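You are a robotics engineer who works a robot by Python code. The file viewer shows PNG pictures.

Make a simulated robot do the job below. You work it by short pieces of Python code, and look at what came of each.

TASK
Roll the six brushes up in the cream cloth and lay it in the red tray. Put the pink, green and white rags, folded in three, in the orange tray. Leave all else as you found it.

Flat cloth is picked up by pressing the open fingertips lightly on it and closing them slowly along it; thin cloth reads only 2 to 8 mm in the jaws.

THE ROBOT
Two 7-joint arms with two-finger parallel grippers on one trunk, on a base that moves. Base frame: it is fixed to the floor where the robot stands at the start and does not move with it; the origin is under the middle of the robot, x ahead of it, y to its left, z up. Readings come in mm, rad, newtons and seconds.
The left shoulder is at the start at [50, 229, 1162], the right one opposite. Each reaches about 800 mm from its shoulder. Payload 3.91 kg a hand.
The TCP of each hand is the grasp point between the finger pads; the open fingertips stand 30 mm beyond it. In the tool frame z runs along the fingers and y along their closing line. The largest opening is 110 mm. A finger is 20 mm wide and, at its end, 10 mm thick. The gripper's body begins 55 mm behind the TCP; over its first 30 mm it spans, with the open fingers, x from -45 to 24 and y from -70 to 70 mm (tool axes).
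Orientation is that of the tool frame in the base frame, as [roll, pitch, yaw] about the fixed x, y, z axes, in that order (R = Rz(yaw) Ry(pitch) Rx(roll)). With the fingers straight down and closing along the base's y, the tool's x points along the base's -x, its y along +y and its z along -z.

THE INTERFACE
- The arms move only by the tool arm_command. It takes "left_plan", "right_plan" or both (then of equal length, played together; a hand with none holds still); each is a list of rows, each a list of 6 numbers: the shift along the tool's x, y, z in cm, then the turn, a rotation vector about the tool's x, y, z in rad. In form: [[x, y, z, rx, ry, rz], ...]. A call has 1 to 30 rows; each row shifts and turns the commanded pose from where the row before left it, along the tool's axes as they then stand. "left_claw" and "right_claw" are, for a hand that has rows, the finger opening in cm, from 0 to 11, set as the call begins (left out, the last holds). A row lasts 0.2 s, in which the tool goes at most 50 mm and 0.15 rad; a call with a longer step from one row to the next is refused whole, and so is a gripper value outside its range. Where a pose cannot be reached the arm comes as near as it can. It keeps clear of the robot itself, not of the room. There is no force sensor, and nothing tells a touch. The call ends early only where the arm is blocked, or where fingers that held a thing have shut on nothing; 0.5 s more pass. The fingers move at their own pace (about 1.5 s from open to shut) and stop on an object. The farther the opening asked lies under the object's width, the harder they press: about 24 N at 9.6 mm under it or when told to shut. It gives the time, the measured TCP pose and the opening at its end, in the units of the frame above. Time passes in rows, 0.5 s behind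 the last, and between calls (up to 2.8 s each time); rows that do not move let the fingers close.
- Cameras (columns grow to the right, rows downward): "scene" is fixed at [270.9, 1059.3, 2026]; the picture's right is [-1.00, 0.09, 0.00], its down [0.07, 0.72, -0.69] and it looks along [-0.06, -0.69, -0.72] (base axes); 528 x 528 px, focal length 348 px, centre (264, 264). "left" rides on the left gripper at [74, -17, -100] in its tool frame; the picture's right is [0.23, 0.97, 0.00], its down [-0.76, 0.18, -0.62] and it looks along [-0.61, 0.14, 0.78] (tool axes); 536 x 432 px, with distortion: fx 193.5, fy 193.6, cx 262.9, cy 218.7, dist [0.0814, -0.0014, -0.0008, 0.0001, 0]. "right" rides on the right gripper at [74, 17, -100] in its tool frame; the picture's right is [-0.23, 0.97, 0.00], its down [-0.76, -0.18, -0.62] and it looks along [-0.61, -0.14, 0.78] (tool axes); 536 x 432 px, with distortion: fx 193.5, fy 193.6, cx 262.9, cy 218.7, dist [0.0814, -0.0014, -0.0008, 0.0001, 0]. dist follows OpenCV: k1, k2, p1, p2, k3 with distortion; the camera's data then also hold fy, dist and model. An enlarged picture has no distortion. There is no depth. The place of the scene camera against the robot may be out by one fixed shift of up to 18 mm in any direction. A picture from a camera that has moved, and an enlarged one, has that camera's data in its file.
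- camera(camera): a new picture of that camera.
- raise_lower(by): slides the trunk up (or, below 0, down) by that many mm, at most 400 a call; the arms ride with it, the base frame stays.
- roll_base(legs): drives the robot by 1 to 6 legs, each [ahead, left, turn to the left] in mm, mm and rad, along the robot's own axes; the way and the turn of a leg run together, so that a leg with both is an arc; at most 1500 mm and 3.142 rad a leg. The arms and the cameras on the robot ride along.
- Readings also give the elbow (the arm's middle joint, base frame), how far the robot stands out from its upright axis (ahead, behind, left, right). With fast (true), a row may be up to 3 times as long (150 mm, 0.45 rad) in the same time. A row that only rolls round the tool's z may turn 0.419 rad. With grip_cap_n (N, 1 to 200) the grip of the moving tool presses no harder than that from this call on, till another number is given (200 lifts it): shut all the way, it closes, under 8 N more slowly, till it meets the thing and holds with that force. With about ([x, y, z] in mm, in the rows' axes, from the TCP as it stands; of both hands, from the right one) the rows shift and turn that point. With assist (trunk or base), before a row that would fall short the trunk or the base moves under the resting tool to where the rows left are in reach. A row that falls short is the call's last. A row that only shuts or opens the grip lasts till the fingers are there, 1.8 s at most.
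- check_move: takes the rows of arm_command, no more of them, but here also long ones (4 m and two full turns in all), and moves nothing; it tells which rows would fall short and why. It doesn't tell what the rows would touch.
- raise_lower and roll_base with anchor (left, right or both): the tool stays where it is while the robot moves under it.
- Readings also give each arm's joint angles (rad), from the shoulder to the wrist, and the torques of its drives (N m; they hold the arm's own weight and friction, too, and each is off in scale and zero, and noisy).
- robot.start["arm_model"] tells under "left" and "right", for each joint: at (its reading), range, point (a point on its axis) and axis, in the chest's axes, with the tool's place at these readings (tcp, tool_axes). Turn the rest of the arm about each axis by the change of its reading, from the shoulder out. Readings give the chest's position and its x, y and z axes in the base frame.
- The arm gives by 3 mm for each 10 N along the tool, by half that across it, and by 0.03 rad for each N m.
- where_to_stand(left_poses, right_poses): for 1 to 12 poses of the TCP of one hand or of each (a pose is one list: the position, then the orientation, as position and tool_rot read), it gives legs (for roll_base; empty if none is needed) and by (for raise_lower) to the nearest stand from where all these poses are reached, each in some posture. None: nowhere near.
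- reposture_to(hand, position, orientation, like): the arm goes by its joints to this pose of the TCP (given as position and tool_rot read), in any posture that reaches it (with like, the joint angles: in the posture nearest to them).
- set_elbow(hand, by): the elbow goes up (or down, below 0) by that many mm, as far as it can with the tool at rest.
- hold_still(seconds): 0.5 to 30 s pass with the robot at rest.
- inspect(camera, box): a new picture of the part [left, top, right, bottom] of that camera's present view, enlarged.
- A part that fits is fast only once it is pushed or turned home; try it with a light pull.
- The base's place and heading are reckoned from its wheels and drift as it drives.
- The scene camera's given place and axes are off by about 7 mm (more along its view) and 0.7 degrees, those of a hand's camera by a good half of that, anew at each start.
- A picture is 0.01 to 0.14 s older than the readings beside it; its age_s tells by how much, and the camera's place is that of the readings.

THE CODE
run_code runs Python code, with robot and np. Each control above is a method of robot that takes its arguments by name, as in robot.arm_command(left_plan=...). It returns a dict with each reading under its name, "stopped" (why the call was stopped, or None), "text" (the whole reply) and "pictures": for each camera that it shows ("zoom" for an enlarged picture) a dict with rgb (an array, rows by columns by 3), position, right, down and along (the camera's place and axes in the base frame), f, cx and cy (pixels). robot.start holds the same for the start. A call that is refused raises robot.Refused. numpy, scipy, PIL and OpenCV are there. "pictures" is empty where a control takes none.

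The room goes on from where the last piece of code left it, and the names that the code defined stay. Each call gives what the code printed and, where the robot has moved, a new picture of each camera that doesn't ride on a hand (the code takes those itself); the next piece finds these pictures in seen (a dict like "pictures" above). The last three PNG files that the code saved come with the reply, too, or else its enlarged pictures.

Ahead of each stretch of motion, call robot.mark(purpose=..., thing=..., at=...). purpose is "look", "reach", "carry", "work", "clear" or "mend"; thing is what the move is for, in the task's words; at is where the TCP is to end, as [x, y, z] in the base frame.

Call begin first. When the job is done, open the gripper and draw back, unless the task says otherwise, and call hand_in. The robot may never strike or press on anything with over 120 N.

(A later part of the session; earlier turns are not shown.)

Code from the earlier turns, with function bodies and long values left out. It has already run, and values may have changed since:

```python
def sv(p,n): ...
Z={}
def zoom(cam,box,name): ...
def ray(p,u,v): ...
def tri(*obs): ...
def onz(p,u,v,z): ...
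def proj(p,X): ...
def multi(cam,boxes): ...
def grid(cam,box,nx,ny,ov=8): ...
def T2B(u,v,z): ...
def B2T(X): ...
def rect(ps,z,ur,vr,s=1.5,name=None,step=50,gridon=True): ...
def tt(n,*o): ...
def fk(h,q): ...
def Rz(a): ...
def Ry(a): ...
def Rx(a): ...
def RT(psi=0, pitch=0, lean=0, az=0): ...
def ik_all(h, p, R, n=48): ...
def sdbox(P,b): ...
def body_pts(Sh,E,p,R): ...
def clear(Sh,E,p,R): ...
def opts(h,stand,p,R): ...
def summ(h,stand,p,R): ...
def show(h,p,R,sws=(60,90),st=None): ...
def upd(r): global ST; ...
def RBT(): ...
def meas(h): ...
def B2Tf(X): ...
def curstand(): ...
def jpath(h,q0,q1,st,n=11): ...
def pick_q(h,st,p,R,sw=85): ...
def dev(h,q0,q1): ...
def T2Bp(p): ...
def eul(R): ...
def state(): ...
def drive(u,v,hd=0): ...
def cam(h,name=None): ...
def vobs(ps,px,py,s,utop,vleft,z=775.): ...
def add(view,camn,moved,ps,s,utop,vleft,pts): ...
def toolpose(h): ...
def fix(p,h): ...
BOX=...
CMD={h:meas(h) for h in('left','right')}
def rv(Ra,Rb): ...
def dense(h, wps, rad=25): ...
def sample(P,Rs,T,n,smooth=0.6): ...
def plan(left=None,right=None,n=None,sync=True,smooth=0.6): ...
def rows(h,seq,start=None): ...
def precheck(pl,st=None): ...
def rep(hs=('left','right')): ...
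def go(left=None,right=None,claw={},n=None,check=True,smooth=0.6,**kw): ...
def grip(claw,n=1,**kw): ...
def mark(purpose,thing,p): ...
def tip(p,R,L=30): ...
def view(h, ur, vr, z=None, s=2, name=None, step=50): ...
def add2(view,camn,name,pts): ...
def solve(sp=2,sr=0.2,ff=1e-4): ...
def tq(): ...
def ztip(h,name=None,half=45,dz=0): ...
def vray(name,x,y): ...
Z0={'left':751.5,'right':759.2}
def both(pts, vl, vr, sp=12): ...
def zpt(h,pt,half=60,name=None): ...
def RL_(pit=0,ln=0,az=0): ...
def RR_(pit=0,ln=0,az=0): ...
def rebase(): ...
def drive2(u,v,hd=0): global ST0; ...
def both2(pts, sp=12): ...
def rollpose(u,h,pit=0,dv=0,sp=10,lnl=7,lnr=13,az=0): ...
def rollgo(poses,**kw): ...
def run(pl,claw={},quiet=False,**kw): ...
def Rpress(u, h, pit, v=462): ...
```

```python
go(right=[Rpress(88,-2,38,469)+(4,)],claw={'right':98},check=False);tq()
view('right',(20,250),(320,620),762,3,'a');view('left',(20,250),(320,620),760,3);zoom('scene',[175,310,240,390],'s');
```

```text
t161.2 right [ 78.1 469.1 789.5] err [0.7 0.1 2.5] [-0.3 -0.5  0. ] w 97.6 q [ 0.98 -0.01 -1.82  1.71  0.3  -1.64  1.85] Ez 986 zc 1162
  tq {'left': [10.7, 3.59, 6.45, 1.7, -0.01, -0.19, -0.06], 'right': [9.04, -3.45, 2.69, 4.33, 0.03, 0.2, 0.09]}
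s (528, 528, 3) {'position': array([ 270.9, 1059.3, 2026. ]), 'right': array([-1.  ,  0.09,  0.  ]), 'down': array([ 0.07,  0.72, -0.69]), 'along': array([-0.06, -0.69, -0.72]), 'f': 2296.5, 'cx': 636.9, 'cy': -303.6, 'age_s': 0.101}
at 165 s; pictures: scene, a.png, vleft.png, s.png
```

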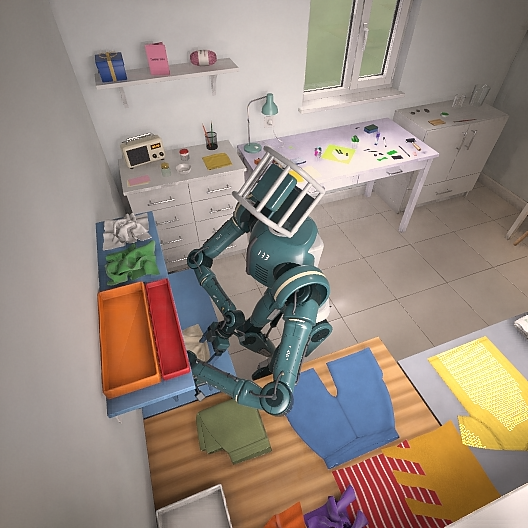

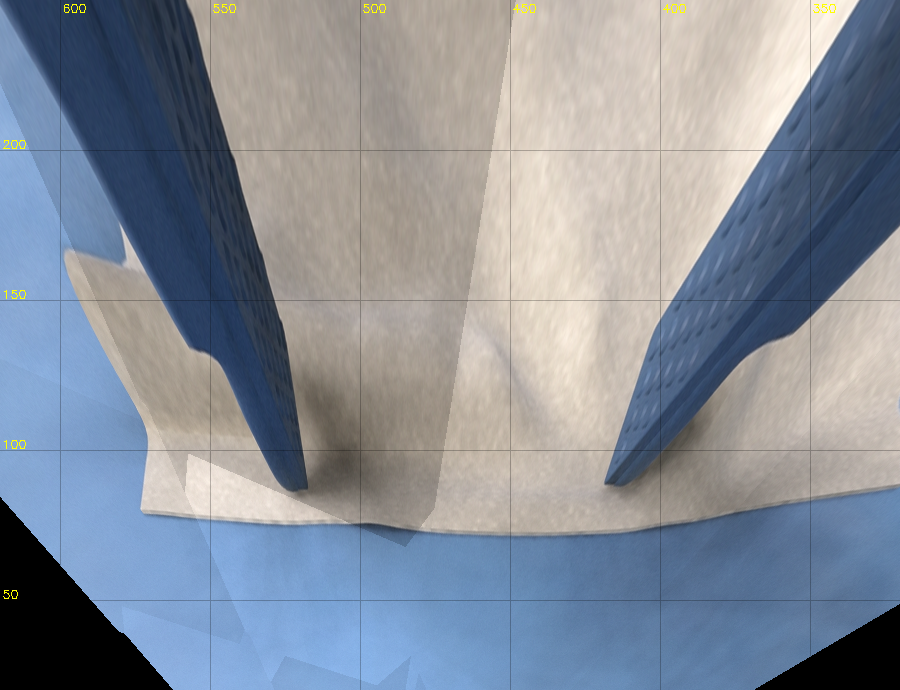

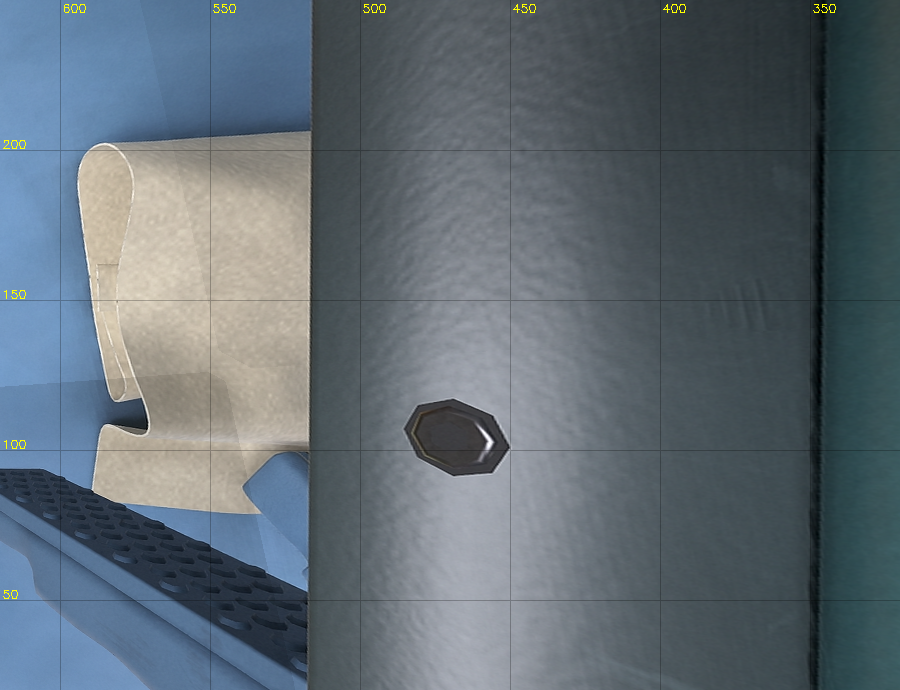

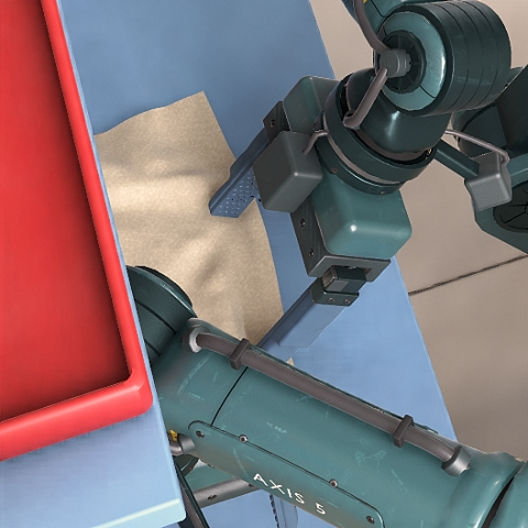

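```python
mark('reach','roll',[164,466,820])
go(left=[tip([170,570,805],RL_(0,0))+(25,),tip([168,468,795],RL_(0,0))+(22,)],right=[Rpress(80,-2,42,469)+(4,),Rpress(76,-2,45,469)+(4,)])
view('left',(40,250),(330,600),762,3);cam('right','r1');
```

```text
left 8 rows; min clearance (18, 'shelf', 0, 80) min margin 0.50 end q [ 1.17  0.46 -1.51  1.61  1.21 -1.47 -0.4 ]
right 8 rows; min clearance (52, 'table', 7, 70) min margin 0.30 end q [ 0.94 -0.03 -1.89  1.73  0.16 -1.7   1.92]
 t168.0 left [166.7 468.8 825.4] err [-1.3  0.8  0.4] [ 0.1 -0.1 -0.1] w 108.1 q [ 1.05  0.44 -1.35  1.61  1.1  -1.58 -0.45] Ez 1023 zc 1163
 t168.0 right [ 62.9 469.7 787.9] err [1.  0.7 2.4] [-0.2 -0.6  0. ] w 97.6 q [ 0.95 -0.04 -1.9   1.73  0.16 -1.71  1.92] Ez 978 zc 1163
at 171 s; pictures: scene, vleft.png, r1.png
```

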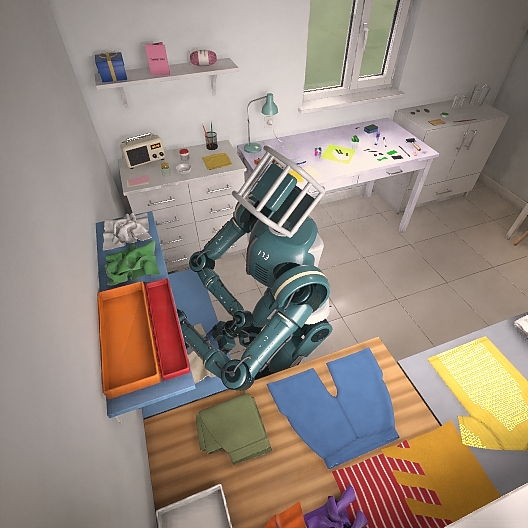

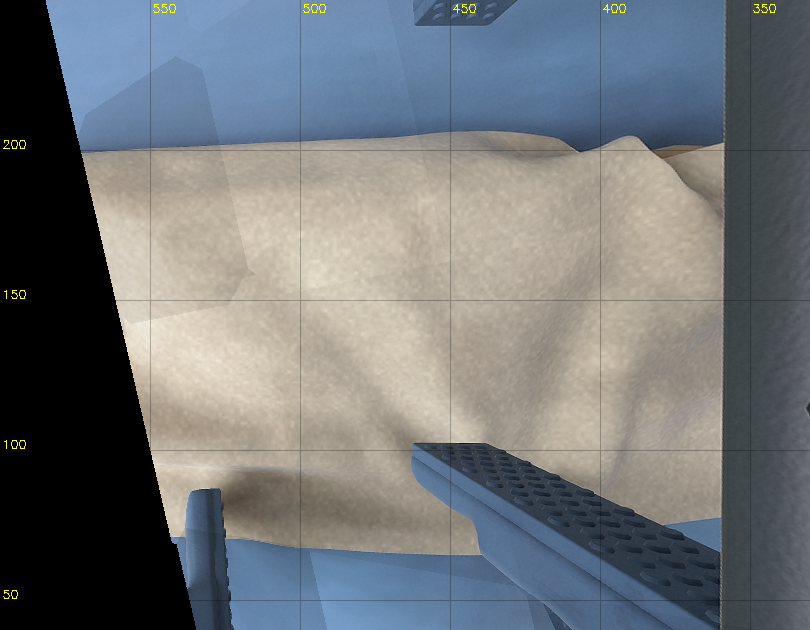

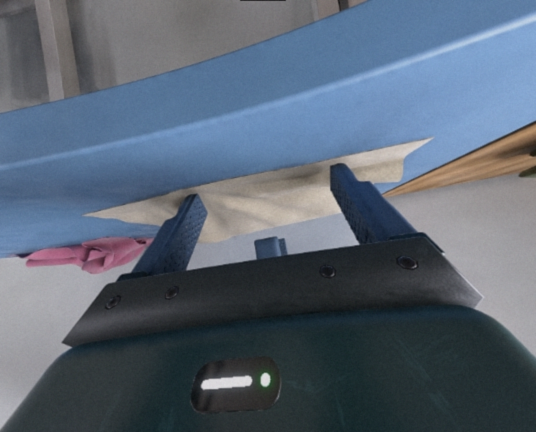

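```python
mark('work','roll',[158,466,785])
go(left=[tip([158,466,778],RL_(0,0))+(10,),tip([158,466,763],RL_(0,0))+(6,)],check=False)
if abs(meas('left')[0][2]-CMD['left'][0][2])<1.5:
    go(left=[tip([158,466,754.5],RL_(0,0))+(5,)],check=False)
view('left',(40,250),(330,600),762,3);
```

```text
t172.1 left [156.8 466.3 792.4] err [-1.2  0.3 -0.6] [ 0.1 -0.2 -0.2] w 108.1 q [ 0.99  0.44 -1.38  1.6   1.05 -1.52 -0.45] Ez 1008 zc 1163
 t172.9 left [156.5 466.5 784.3] err [-1.5  0.5 -0.2] [-0.  -0.2 -0.2] w 108.1 q [ 0.98  0.43 -1.38  1.58  1.04 -1.5  -0.45] Ez 1005 zc 1163
at 175 s; pictures: scene, vleft.png
```

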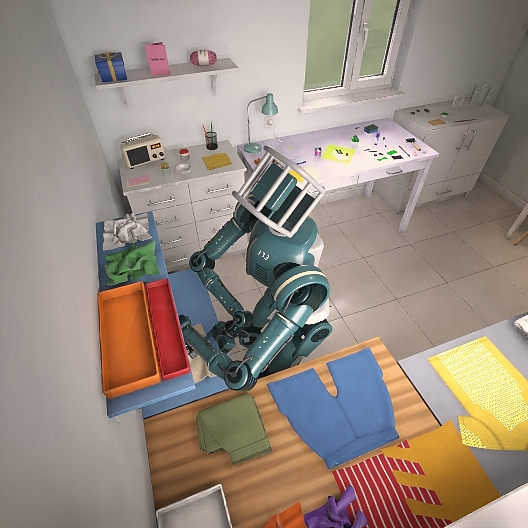

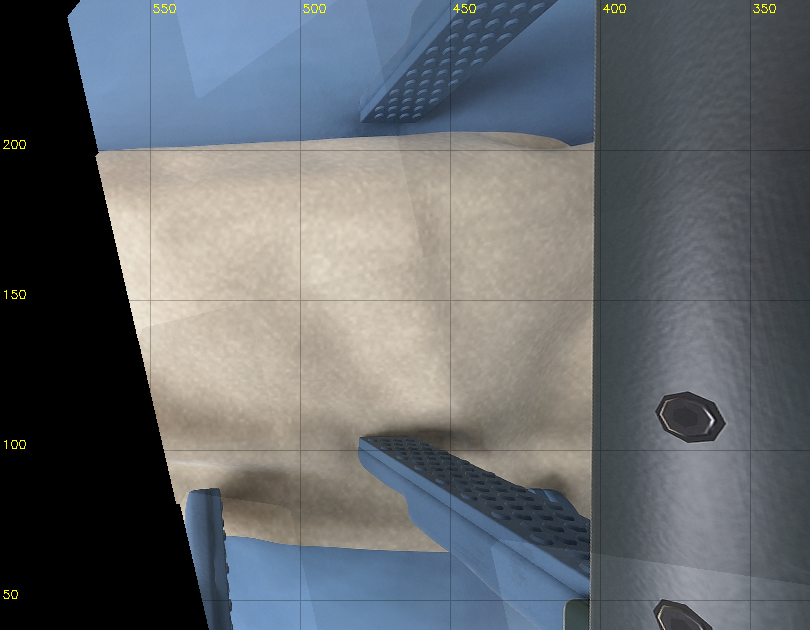

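```python
go(left=[tip([156,466,754.5],RL_(0,0))+(1,)],claw={'left':70},check=False,grip_cap_n=15)
view('left',(40,250),(330,600),762,3,'a')
go(left=[tip([144,466,754.5],RL_(0,0))+(2.5,)],claw={'left':48},check=False,grip_cap_n=16);rep(['right'])
view('left',(40,250),(330,600),765,3);cam('right','r1');
```

```text
t177.0 left [155. 466. 785.] err [-1.   0.   0.5] [-0.  -0.2 -0.2] w 87.0 q [ 0.98  0.43 -1.38  1.59  1.03 -1.5  -0.45] Ez 1005 zc 1163
 t180.9 left [143.3 466.  784.9] err [-0.7 -0.   0.4] [-0.  -0.1 -0.1] w 47.3 q [ 0.97  0.45 -1.39  1.64  1.03 -1.51 -0.41] Ez 1003 zc 1163
 t180.9 right [ 62.8 469.6 787.9] err [1.  0.6 2.4] [-0.2 -0.5 -0.1] w 97.6 q [ 0.95 -0.04 -1.9   1.73  0.16 -1.71  1.92] Ez 978 zc 1163
at 183 s; pictures: scene, a.png, vleft.png, r1.png
```

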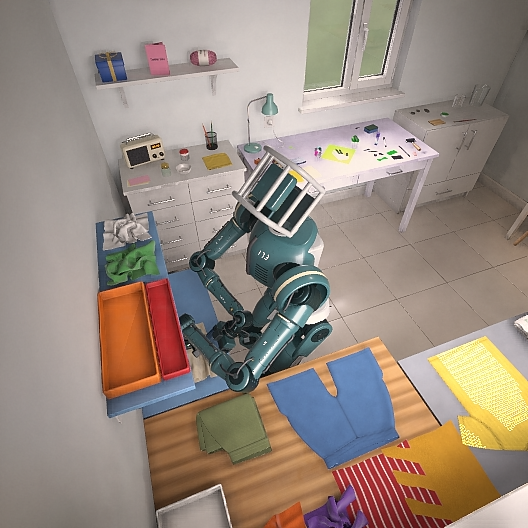

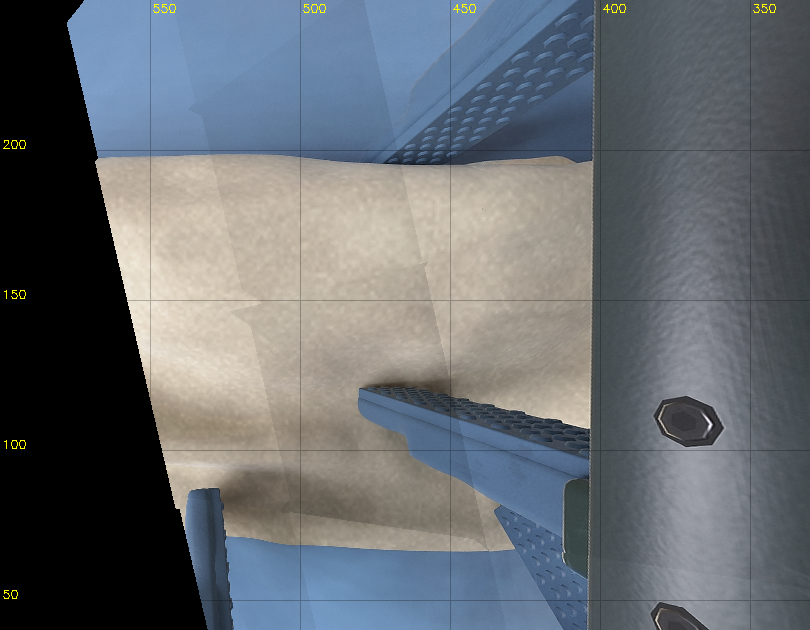

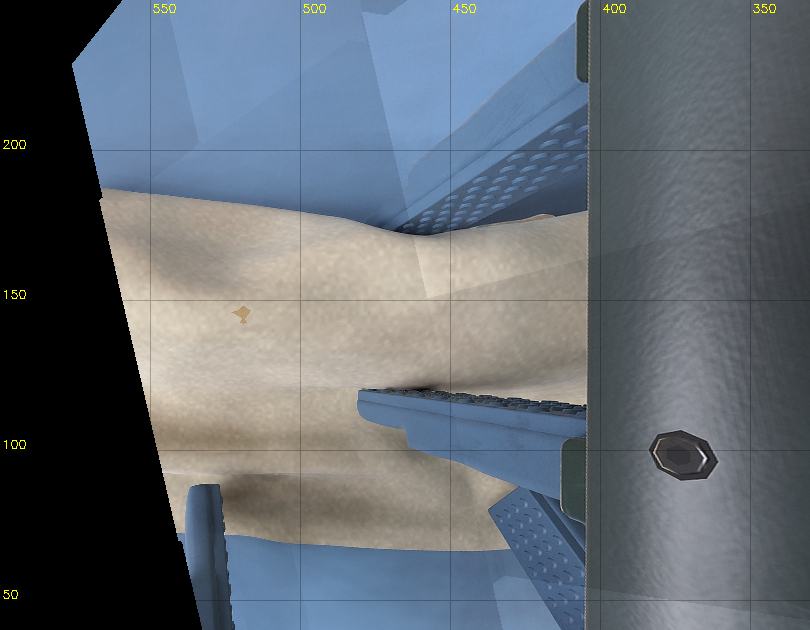

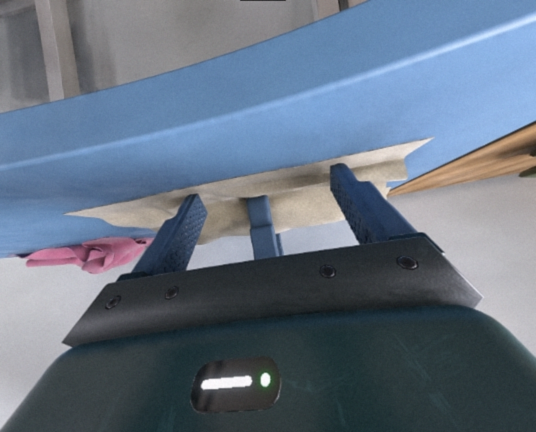

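```python
mark('work','cream cloth',Rpress(52,0,42,469)[0])
go(left=[tip([144,466,755.5],RL_(0,0))+(2.5,)],right=[Rpress(54,-2.3,42,469)+(3.5,)],claw={'left':51},check=False);tq()
view('left',(20,230),(330,600),765,3);cam('right','r1');zoom('scene',[175,310,240,390],'s');
```

```text
t184.3 left [142.4 466.4 785.6] err [-1.6  0.4  0.1] [-0.4  0.  -0.3] w 51.3 q [ 0.96  0.46 -1.38  1.64  1.03 -1.51 -0.42] Ez 1003 zc 1163
 t184.3 right [ 42.7 469.3 788.4] err [1.3 0.3 2.5] [-0.1 -1.1  0.3] w 97.6 q [ 0.93 -0.04 -1.89  1.77  0.18 -1.74  1.92] Ez 972 zc 1163
  tq {'left': [12.04, 1.14, 6.35, 2.14, -0.58, -0.03, -0.07], 'right': [5.97, -3.03, 1.66, 5.47, 0.47, 0.15, 0.31]}
s (528, 528, 3) {'position': array([ 270.9, 1059.3, 2026. ]), 'right': array([-1.  ,  0.09,  0.  ]), 'down': array([ 0.07,  0.72, -0.69]), 'along': array([-0.06, -0.69, -0.72]), 'f': 2296.5, 'cx': 636.9, 'cy': -303.6, 'age_s': 0.066}
at 185 s; pictures: scene, vleft.png, r1.png, s.png
```

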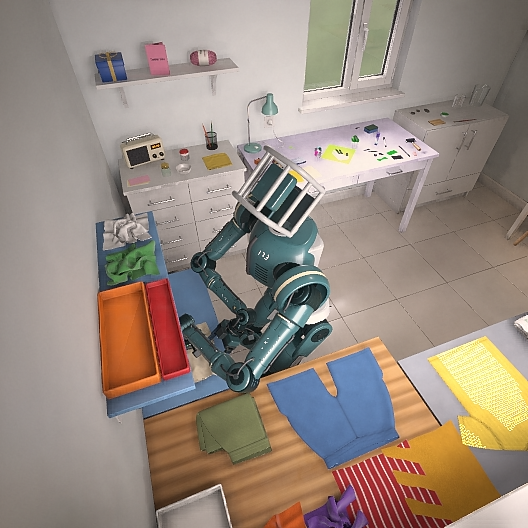

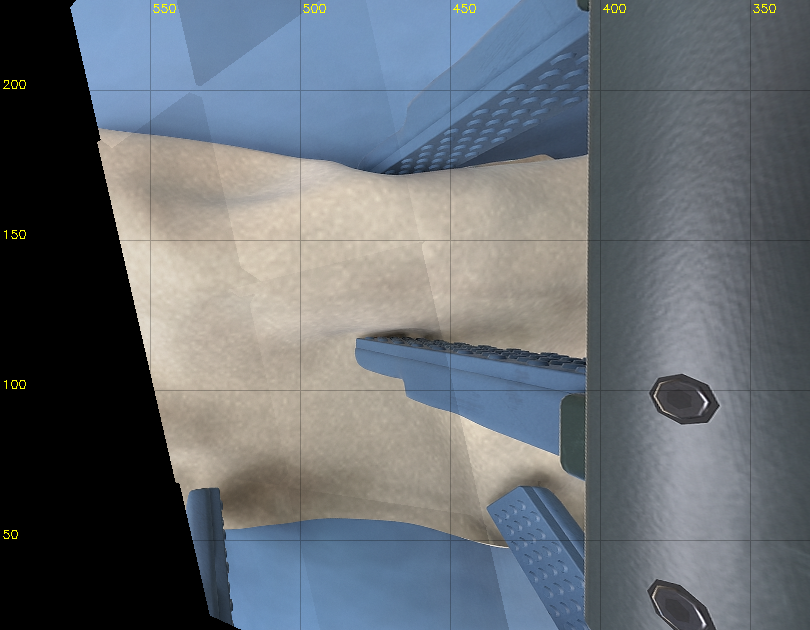

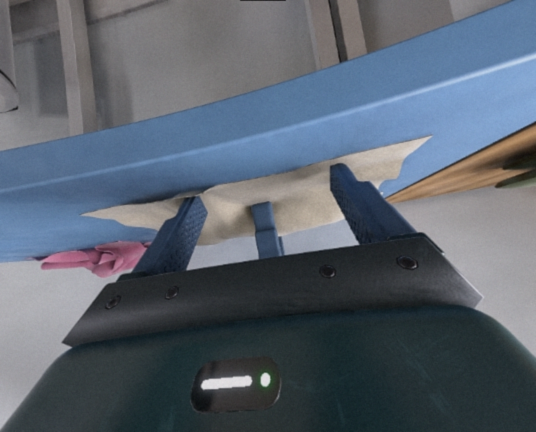

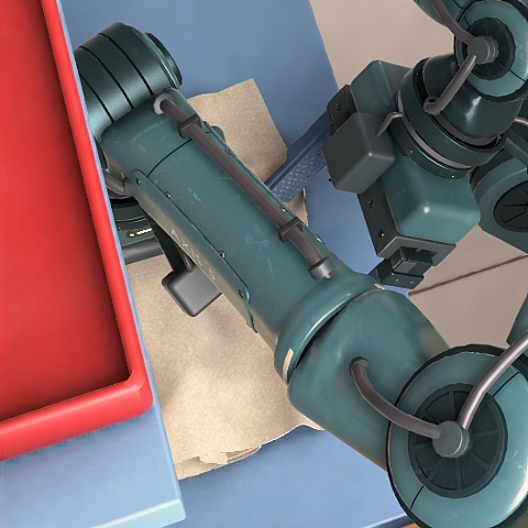

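```python
rep()
print(state() if 'state' in globals() else '')
cam('left','l'); cam('right','r'); zoom('scene',[165,300,250,400],'s')
```

```text
t184.3 left [142.4 466.4 785.6] err [-1.6  0.4  0.1] [-0.4  0.  -0.3] w 51.3 q [ 0.96  0.46 -1.38  1.64  1.03 -1.51 -0.42] Ez 1003 zc 1163
 t184.3 right [ 42.7 469.3 788.4] err [1.3 0.3 2.5] [-0.1 -1.1  0.3] w 97.6 q [ 0.93 -0.04 -1.89  1.77  0.18 -1.74  1.92] Ez 972 zc 1163
t 184.3 stand [-283.7  388.6   -0.3 1163.1] stopped None
  left [142.4 466.4 785.6] z [-0.   -0.01 -1.  ] y [ 1.   -0.01 -0.  ] w 51.3 q [ 0.96  0.46 -1.38  1.64  1.03 -1.51 -0.42] E [   7.  734. 1003.]
  right [ 42.7 469.3 788.4] z [ 0.68  0.   -0.73] y [-0.  1. -0.] w 97.6 q [ 0.93 -0.04 -1.89  1.77  0.18 -1.74  1.92] E [  9. 188. 972.]
None
s (528, 528, 3) {'position': array([ 270.9, 1059.3, 2026. ]), 'right': array([-1.  ,  0.09,  0.  ]), 'down': array([ 0.07,  0.72, -0.69]), 'along': array([-0.06, -0.69, -0.72]), 'f': 1837.2, 'cx': 562.3, 'cy': -190.1, 'age_s': 0.066}
at 185 s; pictures: l.png, r.png, s.png
```

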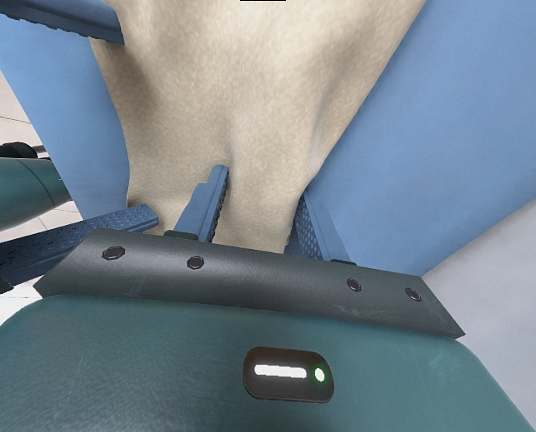

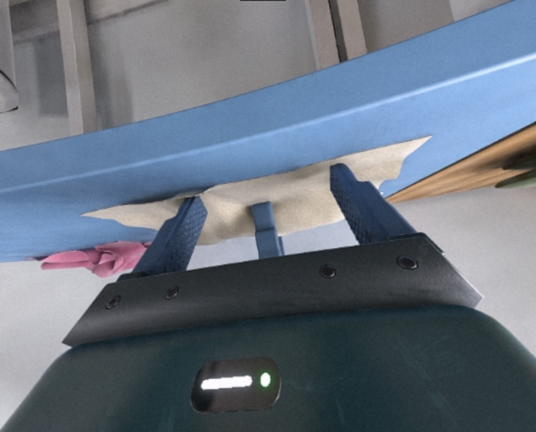

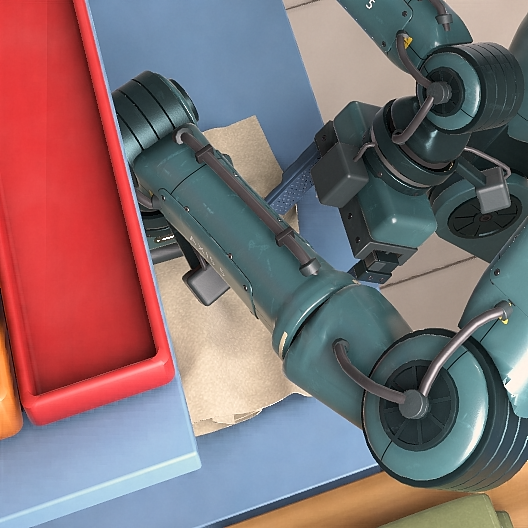

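```python
mark('work','cream cloth with the brushes',[139,466,786])
go(left=[tip([139,466,756],RL_(0,0))+(3,)],claw={'left':15},n=6,grip_cap_n=9)
cam('left','l'); cam('right','r'); ztip('left')
```

```text
left 6 rows; min clearance (74, 'shelf', 0, 70) min margin 0.49 end q [ 0.96  0.45 -1.38  1.65  1.02 -1.52 -0.4 ]
 t188.0 left [137.8 465.8 785.9] err [-1.2 -0.2 -0.1] [-0.1 -0.  -0.1] w 38.4 q [ 0.96  0.46 -1.39  1.66  1.02 -1.52 -0.4 ] Ez 1002 zc 1163
at 189 s; pictures: scene, l.png, r.png, zleft.png
```

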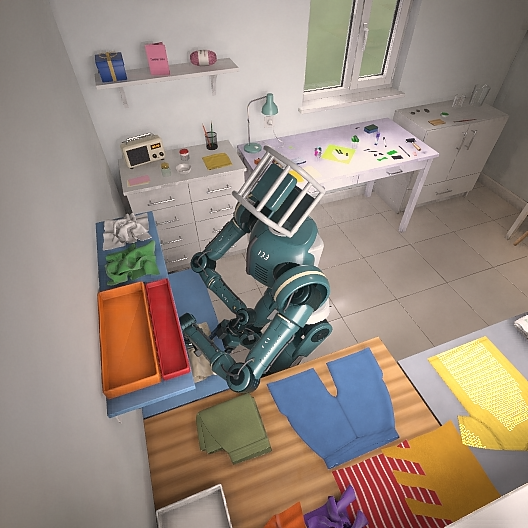

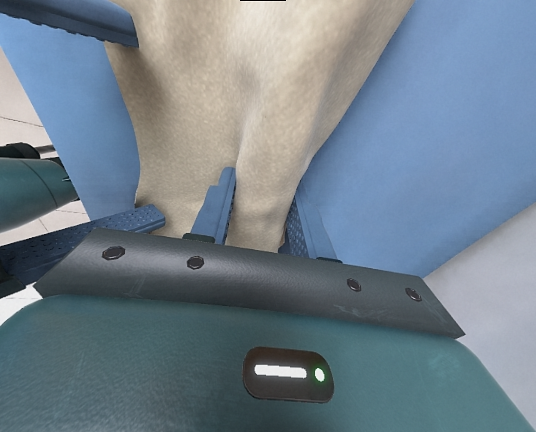

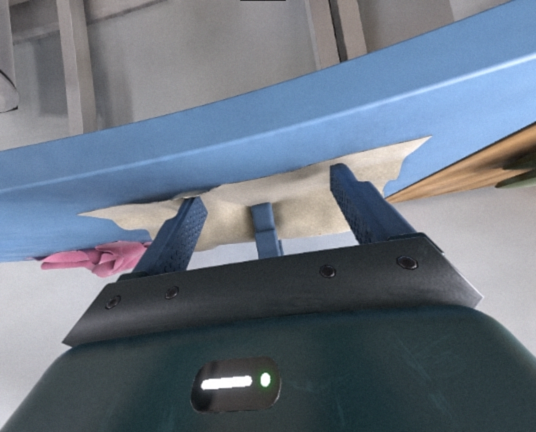

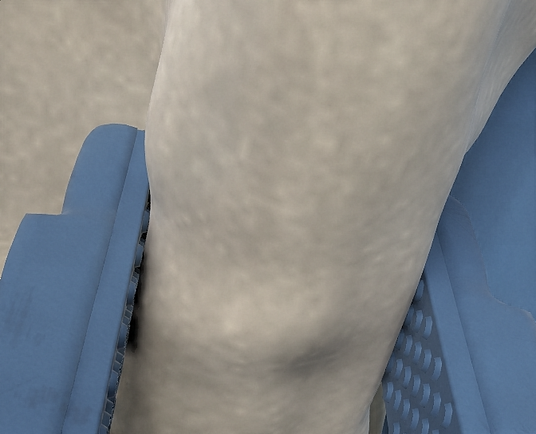

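```python
view('scene',(110,390),(350,770),z=1167,s=2,name='tray')
print(BOX)
```

```text
{'shelf': ([143, -120, 1108], [375, 772, 1145]), 'red': ([146, 388, 1144], [222, 730, 1168]), 'orange': ([221, 388, 1144], [372, 730, 1183]), 'table': ([0, -8, 720.0], [355, 645, 750.0]), 'wood': ([-600, 648, 720.0], [355, 1300, 765.0]), 'wall': ([372, -2000, 0], [500, 2000, 3000])}
at 192 s; pictures: tray.png
```

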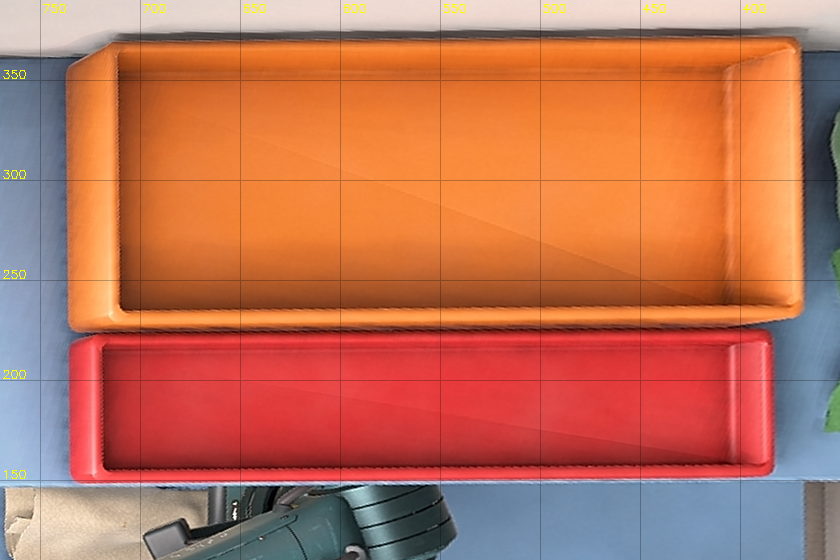

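```python
st=curstand()
for zc in (1163,1283):
  s2=list(st);s2[3]=zc
  print('zc',zc)
  for nm,h,(p,R) in [('L a','left',tip([90,470,830],RL_(10))),('L b','left',tip([40,500,900],RL_(20))),('L c','left',tip([40,540,1100],RL_(25))),('L d','left',tip([60,560,1270],RL_(25))),('L e','left',tip([230,560,1260],RL_(20))),('L f','left',tip([185,560,1170],RL_(10))),('L f0','left',tip([185,560,1170],RL_(0))),('L f20','left',tip([185,560,1170],RL_(20))),
     ('R a','right',tip([20,330,830],RR_(30,20))),('R b','right',tip([20,250,900],RR_(30,30))),('R c','right',tip([20,300,850],RT(45,35)))]:
    o=[x for x in opts(h,s2,p,R) if x[3]>0.05 and x[1][5]<0]
    print(nm,summ(h,s2,p,R), [(round(x[0]),round(x[3],2),round(x[4])) for x in o][::3])
```

```text
zc 1163
L a sw 45..140 [(45, np.float64(0.07), 52), (60, np.float64(0.22), 52), (75, np.float64(0.4), 52), (90, np.float64(0.42), 49), (105, np.float64(0.42), 35), (120, np.float64(0.32), 37), (135, np.float64(0.13), 38)]
L b NONE []
L c NONE []
L d sw 95..135 [(95, np.float64(0.12), 214), (100, np.float64(0.18), 214), (110, np.float64(0.26), 214), (115, np.float64(0.21), 214), (125, np.float64(0.15), 214)]
L e sw 80..145 [(80, np.float64(0.05), 105), (95, np.float64(0.22), 105), (110, np.float64(0.38), 105), (125, np.float64(0.37), 105), (140, np.float64(0.14), 105)]
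L f sw 80..140 [(80, np.float64(0.05), 78), (95, np.float64(0.24), 78), (100, np.float64(0.1), 78), (110, np.float64(0.42), 78), (120, np.float64(0.45), 78), (135, np.float64(0.18), 78)]
L f0 sw 90..140 [(90, np.float64(0.08), 72), (105, np.float64(0.24), 72), (120, np.float64(0.39), 72), (135, np.float64(0.19), 72)]
L f20 sw 75..140 [(75, np.float64(0.06), 74), (90, np.float64(0.27), 74), (100, np.float64(0.4), 74), (105, np.float64(0.16), 74), (115, np.float64(0.48), 74), (120, np.float64(0.08), 74), (135, np.float64(0.16), 74)]
R a NONE []
R b NONE []
R c NONE []
zc 1283
L a sw -25..130 [(-25, np.float64(0.07), 52), (-10, np.float64(0.26), 52), (5, np.float64(0.28), 52), (20, np.float64(0.29), 52), (35, np.float64(0.35), 52), (50, np.float64(0.43), 52), (65, np.float64(0.55), 52), (80, np.float64(0.66), 52), (95, np.float64(0.59), 47), (110, np.float64(0.35), 36), (125, np.float64(0.14), 30)]
L b sw -30..125 [(-30, np.float64(0.07), 108), (-15, np.float64(0.23), 108), (0, np.float64(0.22), 108), (15, np.float64(0.2), 108), (30, np.float64(0.21), 108), (45, np.float64(0.23), 108), (60, np.float64(0.23), 108), (75, np.float64(0.23), 108), (90, np.float64(0.23), 80), (105, np.float64(0.23), 71), (120, np.float64(0.15), 80)]
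L c NONE []
L d sw 80..140 [(80, np.float64(0.06), 207), (90, np.float64(0.06), 214), (100, np.float64(0.19), 214), (105, np.float64(0.19), 214), (115, np.float64(0.19), 214), (120, np.float64(0.19), 214), (130, np.float64(0.18), 214)]
L e sw 70..140 [(70, np.float64(0.07), 105), (85, np.float64(0.27), 105), (95, np.float64(0.05), 105), (105, np.float64(0.54), 105), (110, np.float64(0.09), 105), (120, np.float64(0.42), 105), (135, np.float64(0.16), 105)]
L f sw 70..135 [(70, np.float64(0.08), 78), (85, np.float64(0.29), 78), (100, np.float64(0.5), 78), (110, np.float64(0.58), 78), (115, np.float64(0.11), 78), (125, np.float64(0.28), 78)]
L f0 sw 75..140 [(75, np.float64(0.08), 72), (90, np.float64(0.28), 72), (105, np.float64(0.47), 72), (115, np.float64(0.49), 72), (125, np.float64(0.3), 72), (140, np.float64(0.06), 72)]
L f20 sw 65..135 [(65, np.float64(0.06), 74), (80, np.float64(0.28), 74), (95, np.float64(0.5), 74), (105, np.float64(0.11), 74), (115, np.float64(0.45), 74), (120, np.float64(0.12), 74), (130, np.float64(0.17), 74)]
R a sw -40..110 [(-40, np.float64(0.08), 132), (-25, np.float64(0.3), 132), (-10, np.float64(0.37), 132), (5, np.float64(0.37), 132), (20, np.float64(0.37), 132), (35, np.float64(0.37), 132), (50, np.float64(0.37), 132), (65, np.float64(0.37), 132), (80, np.float64(0.37), 132), (95, np.float64(0.32), 85), (110, np.float64(0.1), 54)]
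R b sw -15..120 [(-15, np.float64(0.11), 141), (0, np.float64(0.16), 141), (15, np.float64(0.16), 141), (30, np.float64(0.16), 141), (45, np.float64(0.16), 141), (60, np.float64(0.16), 141), (75, np.float64(0.16), 141), (90, np.float64(0.16), 141), (105, np.float64(0.16), 141), (120, np.float64(0.07), 141)]
R c sw -50..110 [(-50, np.float64(0.06), 156), (-35, np.float64(0.27), 156), (-20, np.float64(0.33), 156), (-5, np.float64(0.33), 156), (10, np.float64(0.33), 156), (25, np.float64(0.33), 156), (40, np.float64(0.33), 156), (55, np.float64(0.33), 156), (70, np.float64(0.33), 117), (85, np.float64(0.33), 70), (100, np.float64(0.18), 40)]
at 192 s; pictures: none, as the robot has not moved
```

```python
def bestm(h,s2,p,R):
    o=[x for x in opts(h,s2,p,R) if x[1][5]<0 and x[4]>10 and x[0]>20]
    if not o: return '   --    '
    b=max(o,key=lambda x:x[3]);return '%.2f/%3d/%3d'%(b[3],b[0],b[4])
for u0,zc in ((-284,1163),(-284,1283),(-360,1163),(-360,1283)):
  s2=[u0,389,0,zc];print('stand',s2)
  for v,pit in ((466,0),(466,12),(400,10),(540,5)):
    print(' v',v,'pit',pit,[bestm('left',s2,*tip([55,v,z],RL_(pit))) for z in (820,900,1000,1100,1200,1280)])
  print('  tray',[bestm('left',s2,*tip([u,563,z],RL_(pit))) for u,z,pit in ((230,1270,10),(186,1170,0),(186,1170,15))])
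```

```text
stand [-284, 389, 0, 1163]
 v 466 pit 0 ['0.46/ 80/ 53', '0.38/ 85/ 30', '0.39/ 95/ 17', '0.51/115/ 27', '0.41/125/118', '0.24/130/198']
 v 466 pit 12 ['0.32/ 70/ 94', '0.23/ 75/ 65', '0.23/ 85/ 38', '0.36/105/ 49', '0.43/120/135', '0.29/125/213']
 v 400 pit 10 ['0.48/ 85/ 34', '0.40/ 90/ 17', '0.41/100/ 35', '0.52/115/ 46', '0.45/125/133', '0.31/135/211']
 v 540 pit 5 ['0.29/ 70/ 69', '0.21/ 75/ 49', '0.22/ 85/ 28', '0.35/100/ 36', '0.36/115/126', '0.22/120/204']
  tray ['0.33/130/ 87', '0.39/120/ 72', '0.52/115/ 76']
stand [-284, 389, 0, 1283]
 v 466 pit 0 ['0.70/ 85/ 53', '0.52/ 80/ 30', '0.39/ 85/ 17', '0.38/ 90/ 27', '0.48/110/118', '0.46/120/198']
 v 466 pit 12 ['0.58/ 70/ 94', '0.39/ 70/ 75', '0.25/ 75/ 38', '0.22/ 85/ 49', '0.33/100/135', '0.49/120/213']
 v 400 pit 10 ['0.68/ 80/ 59', '0.55/ 85/ 38', '0.42/ 85/ 35', '0.40/ 95/ 46', '0.49/110/133', '0.54/125/211']
 v 540 pit 5 ['0.55/ 65/ 69', '0.36/ 65/ 49', '0.22/ 70/ 28', '0.20/ 80/ 36', '0.31/ 95/126', '0.42/115/204']
  tray ['0.51/115/ 87', '0.53/110/ 72', '0.58/105/ 76']
stand [-360, 389, 0, 1163]
 v 466 pit 0 ['0.69/ 95/ 53', '0.66/105/ 30', '0.63/110/ 17', '0.56/120/ 27', '0.42/130/118', '0.24/140/198']
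 v 466 pit 12 ['0.57/ 85/ 94', '0.49/ 90/ 75', '0.49/100/ 38', '0.60/120/ 49', '0.45/125/135', '0.33/130/213']
 v 400 pit 10 ['0.69/ 95/ 86', '0.65/105/ 68', '0.65/115/ 35', '0.67/125/ 46', '0.49/130/133', '0.33/140/211']
 v 540 pit 5 ['0.56/ 85/ 69', '0.49/ 90/ 49', '0.50/100/ 28', '0.56/115/ 36', '0.41/120/126', '0.25/125/204']
  tray ['0.23/135/ 87', '0.34/125/ 72', '0.54/115/ 76']
stand [-360, 389, 0, 1283]
 v 466 pit 0 ['0.77/ 90/ 53', '0.74/ 95/ 30', '0.67/100/ 17', '0.65/110/ 27', '0.60/120/118', '0.48/125/198']
 v 466 pit 12 ['0.79/ 85/ 94', '0.63/ 85/ 75', '0.50/ 90/ 38', '0.48/ 95/ 49', '0.57/115/135', '0.54/120/213']
 v 400 pit 10 ['0.67/ 75/ 86', '0.69/ 90/ 68', '0.66/100/ 35', '0.64/110/ 46', '0.65/120/133', '0.54/125/211']
 v 540 pit 5 ['0.80/ 90/ 69', '0.63/ 85/ 49', '0.50/ 90/ 28', '0.48/ 95/ 36', '0.54/115/126', '0.46/120/204']
  tray ['0.48/120/ 87', '0.52/115/ 72', '0.63/105/ 76']
at 192 s; pictures: none, as the robot has not moved
```

```python
mark('clear','cream cloth',[70,250,860])
pl=plan(right=[Rpress(45,22,38,469)+(20,),tip([35,400,815],RT(20,25))+(35,),tip([70,235,830],RR_(8,15))])
precheck(pl)
pl2=plan(left=[tip([128,466,788],RL_(3))+(12,),tip([85,466,825],RL_(10))+(20,),tip([55,466,900],RL_(10))+(25,)])
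precheck(pl2)
print(robot.check_move(right_plan=rows('right',pl['right']))['text'][:600])
```

```text
right 14 rows; min clearance (65, 'shelf', 13, 105) min margin 0.20 end q [ 1.61  0.95 -2.09  2.24  1.18 -0.89 -0.21]
left 10 rows; min clearance (44, 'shelf', 3, 70) min margin 0.18 end q [ 1.12  0.54 -1.31  2.27  1.1  -1.83  0.03]
every row is in reach
at 193 s; pictures: scene
```

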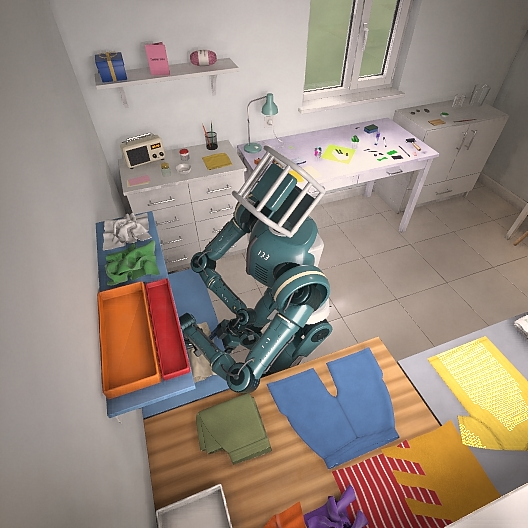

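```python
mark('clear','cream cloth',[70,227,859])
run({'right':pl['right'][:2]},quiet=True)
run({'right':pl['right'][2:]},claw={'right':40})
mark('carry','cream cloth with the brushes',[80,466,855])
go(left=[tip([128,466,788],RL_(3))+(12,),tip([85,466,825],RL_(10))+(20,)])
cam('left','l'); cam('right','r'); zoom('scene',[165,300,250,400],'s')
```

```text
t197.0 right [ 65.3 227.  860.4] err [-0.6 -0.3  1.7] [0.2 0.1 0.2] w 40.5 q [ 1.57  0.97 -2.04  2.24  1.19 -0.92 -0.23] Ez 1153 zc 1162
left 6 rows; min clearance (44, 'shelf', 3, 70) min margin 0.34 end q [ 1.    0.55 -1.4   2.1   0.91 -1.67 -0.11]
 t199.0 left [ 79.1 467.  855.1] err [-0.7  1.   0.6] [ 0.1 -0.1  0.1] w 24.1 q [ 1.    0.56 -1.4   2.1   0.91 -1.67 -0.11] Ez 1017 zc 1162
s (528, 528, 3) {'position': array([ 270.9, 1059.3, 2026. ]), 'right': array([-1.  ,  0.09,  0.  ]), 'down': array([ 0.07,  0.72, -0.69]), 'along': array([-0.06, -0.69, -0.72]), 'f': 1837.2, 'cx': 562.3, 'cy': -190.1, 'age_s': 0.072}
at 200 s; pictures: scene, l.png, r.png, s.png
```

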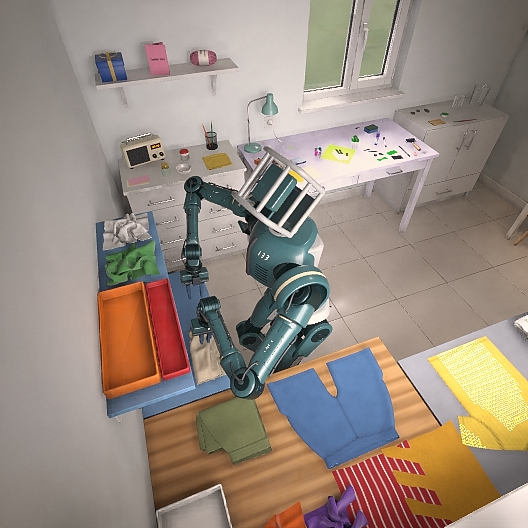

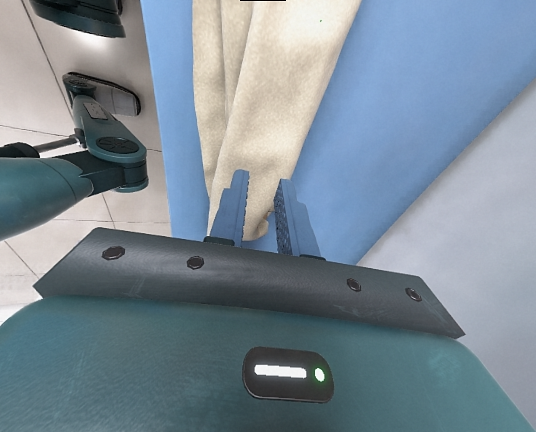

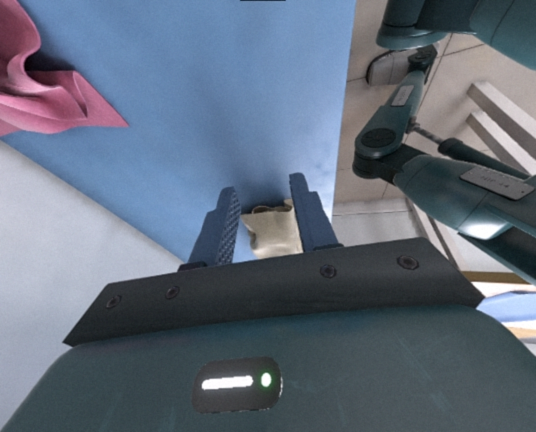

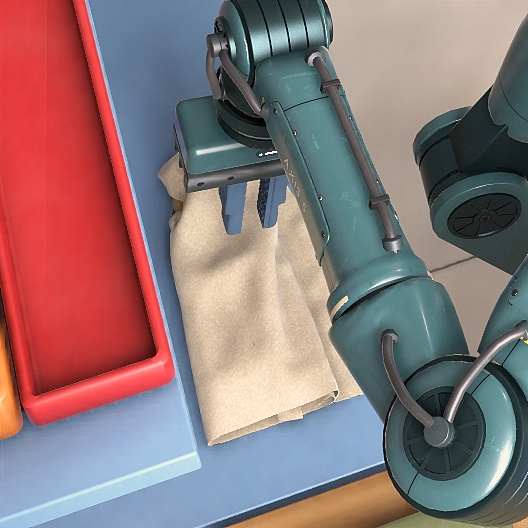

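```python
rep()
view('scene',(20,190),(290,640),z=765,s=3,name='vs')
view('left',(20,220),(330,620),z=765,s=3,name='vl')
zpt('right',(100,340,765),35,'zr')
```

```text
t199.0 left [ 79.1 467.  855.1] err [-0.7  1.   0.6] [ 0.1 -0.1  0.1] w 24.1 q [ 1.    0.56 -1.4   2.1   0.91 -1.67 -0.11] Ez 1017 zc 1162
 t199.0 right [ 65.4 227.2 860.2] err [-0.6  0.   1.5] [0.  0.1 0.1] w 40.5 q [ 1.57  0.97 -2.04  2.24  1.19 -0.93 -0.23] Ez 1152 zc 1162
at 201 s; pictures: vs.png, vl.png, zr.png
```

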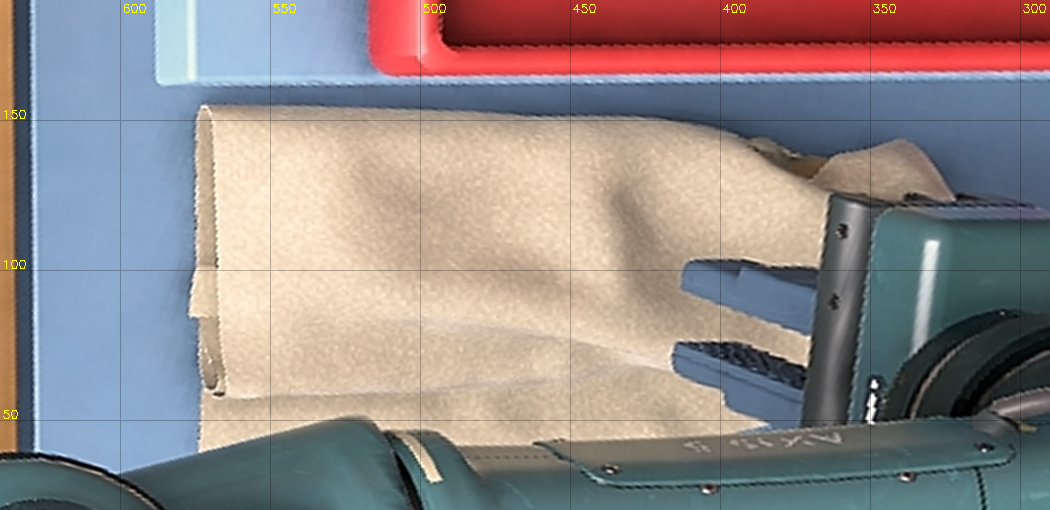

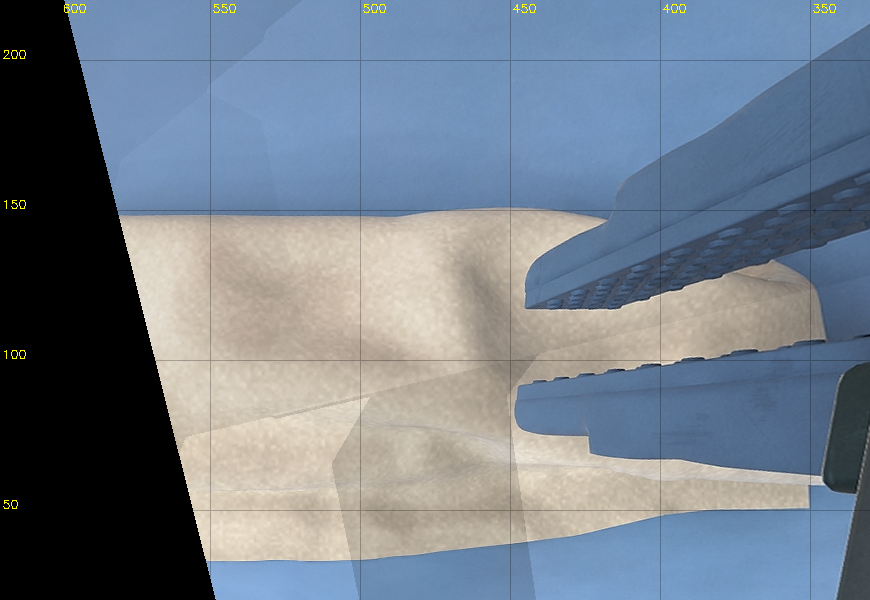

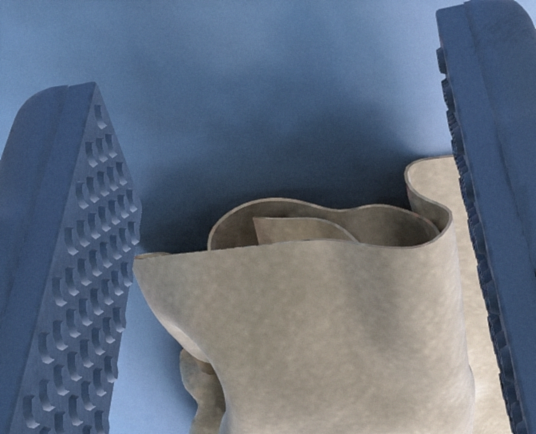

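```python
view('scene',(0,190),(290,640),z=765,s=3,name='vs')
view('left',(0,220),(300,620),z=765,s=3,name='vl')
cam('left','l')
```

```text
at 201 s; pictures: vs.png, vl.png, l.png
```

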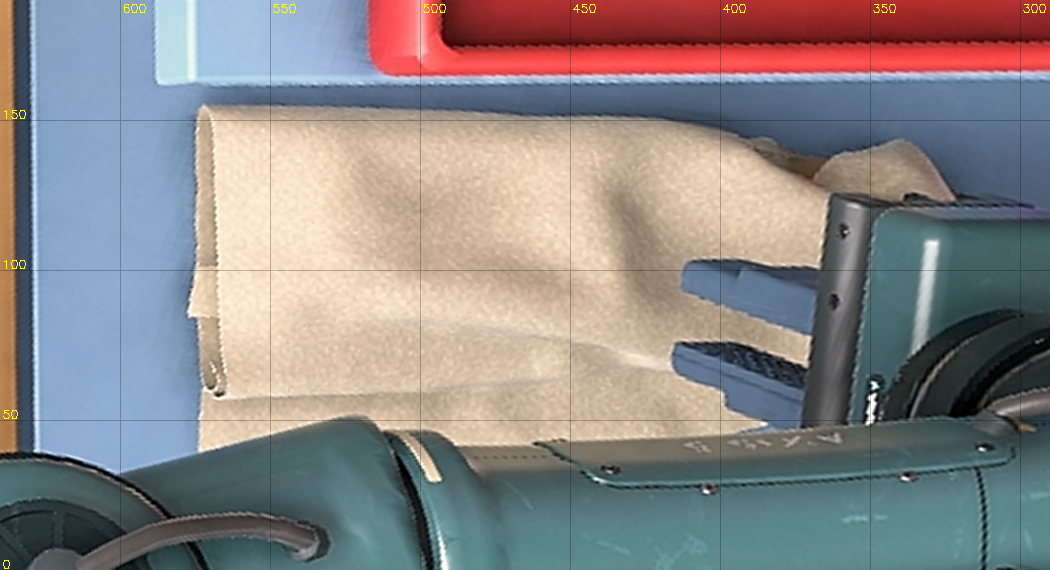

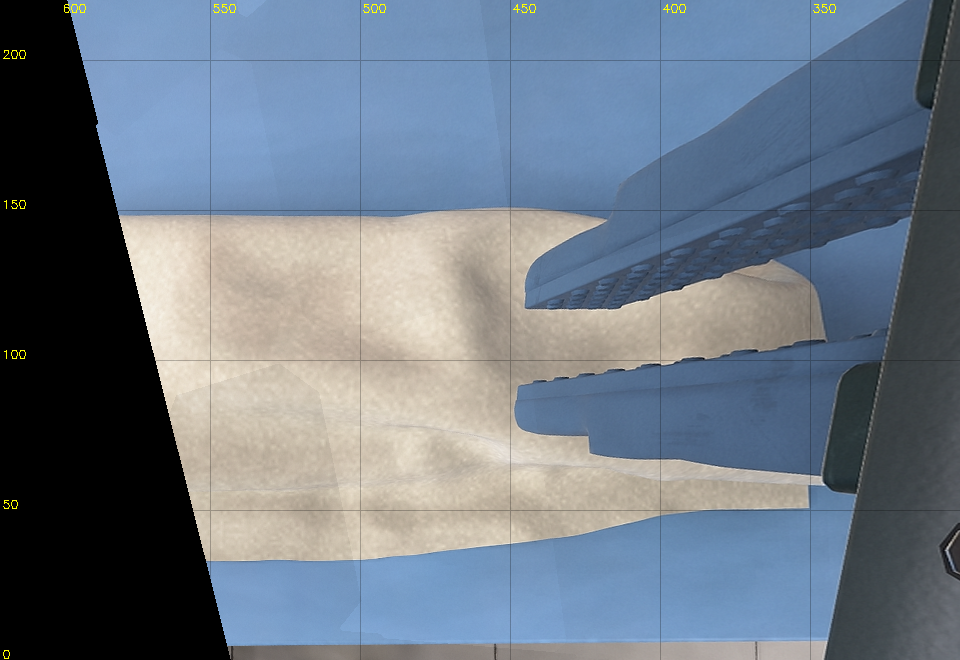

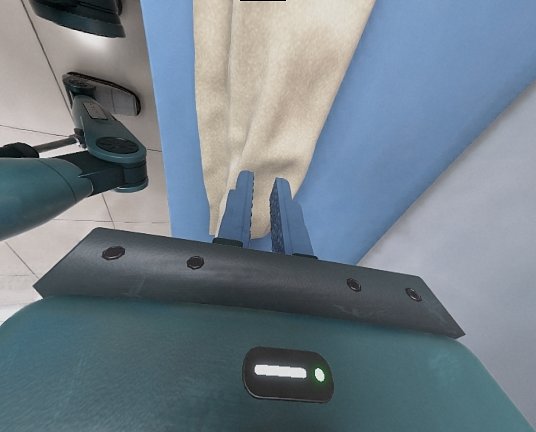

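```python
zpt('scene',(135,365,768),10,'zs')
zpt('right',(125,365,768),22,'zr')
zpt('scene',(100,570,765),17,'zs2')
```

```text
at 201 s; pictures: zs.png, zr.png, zs2.png
```

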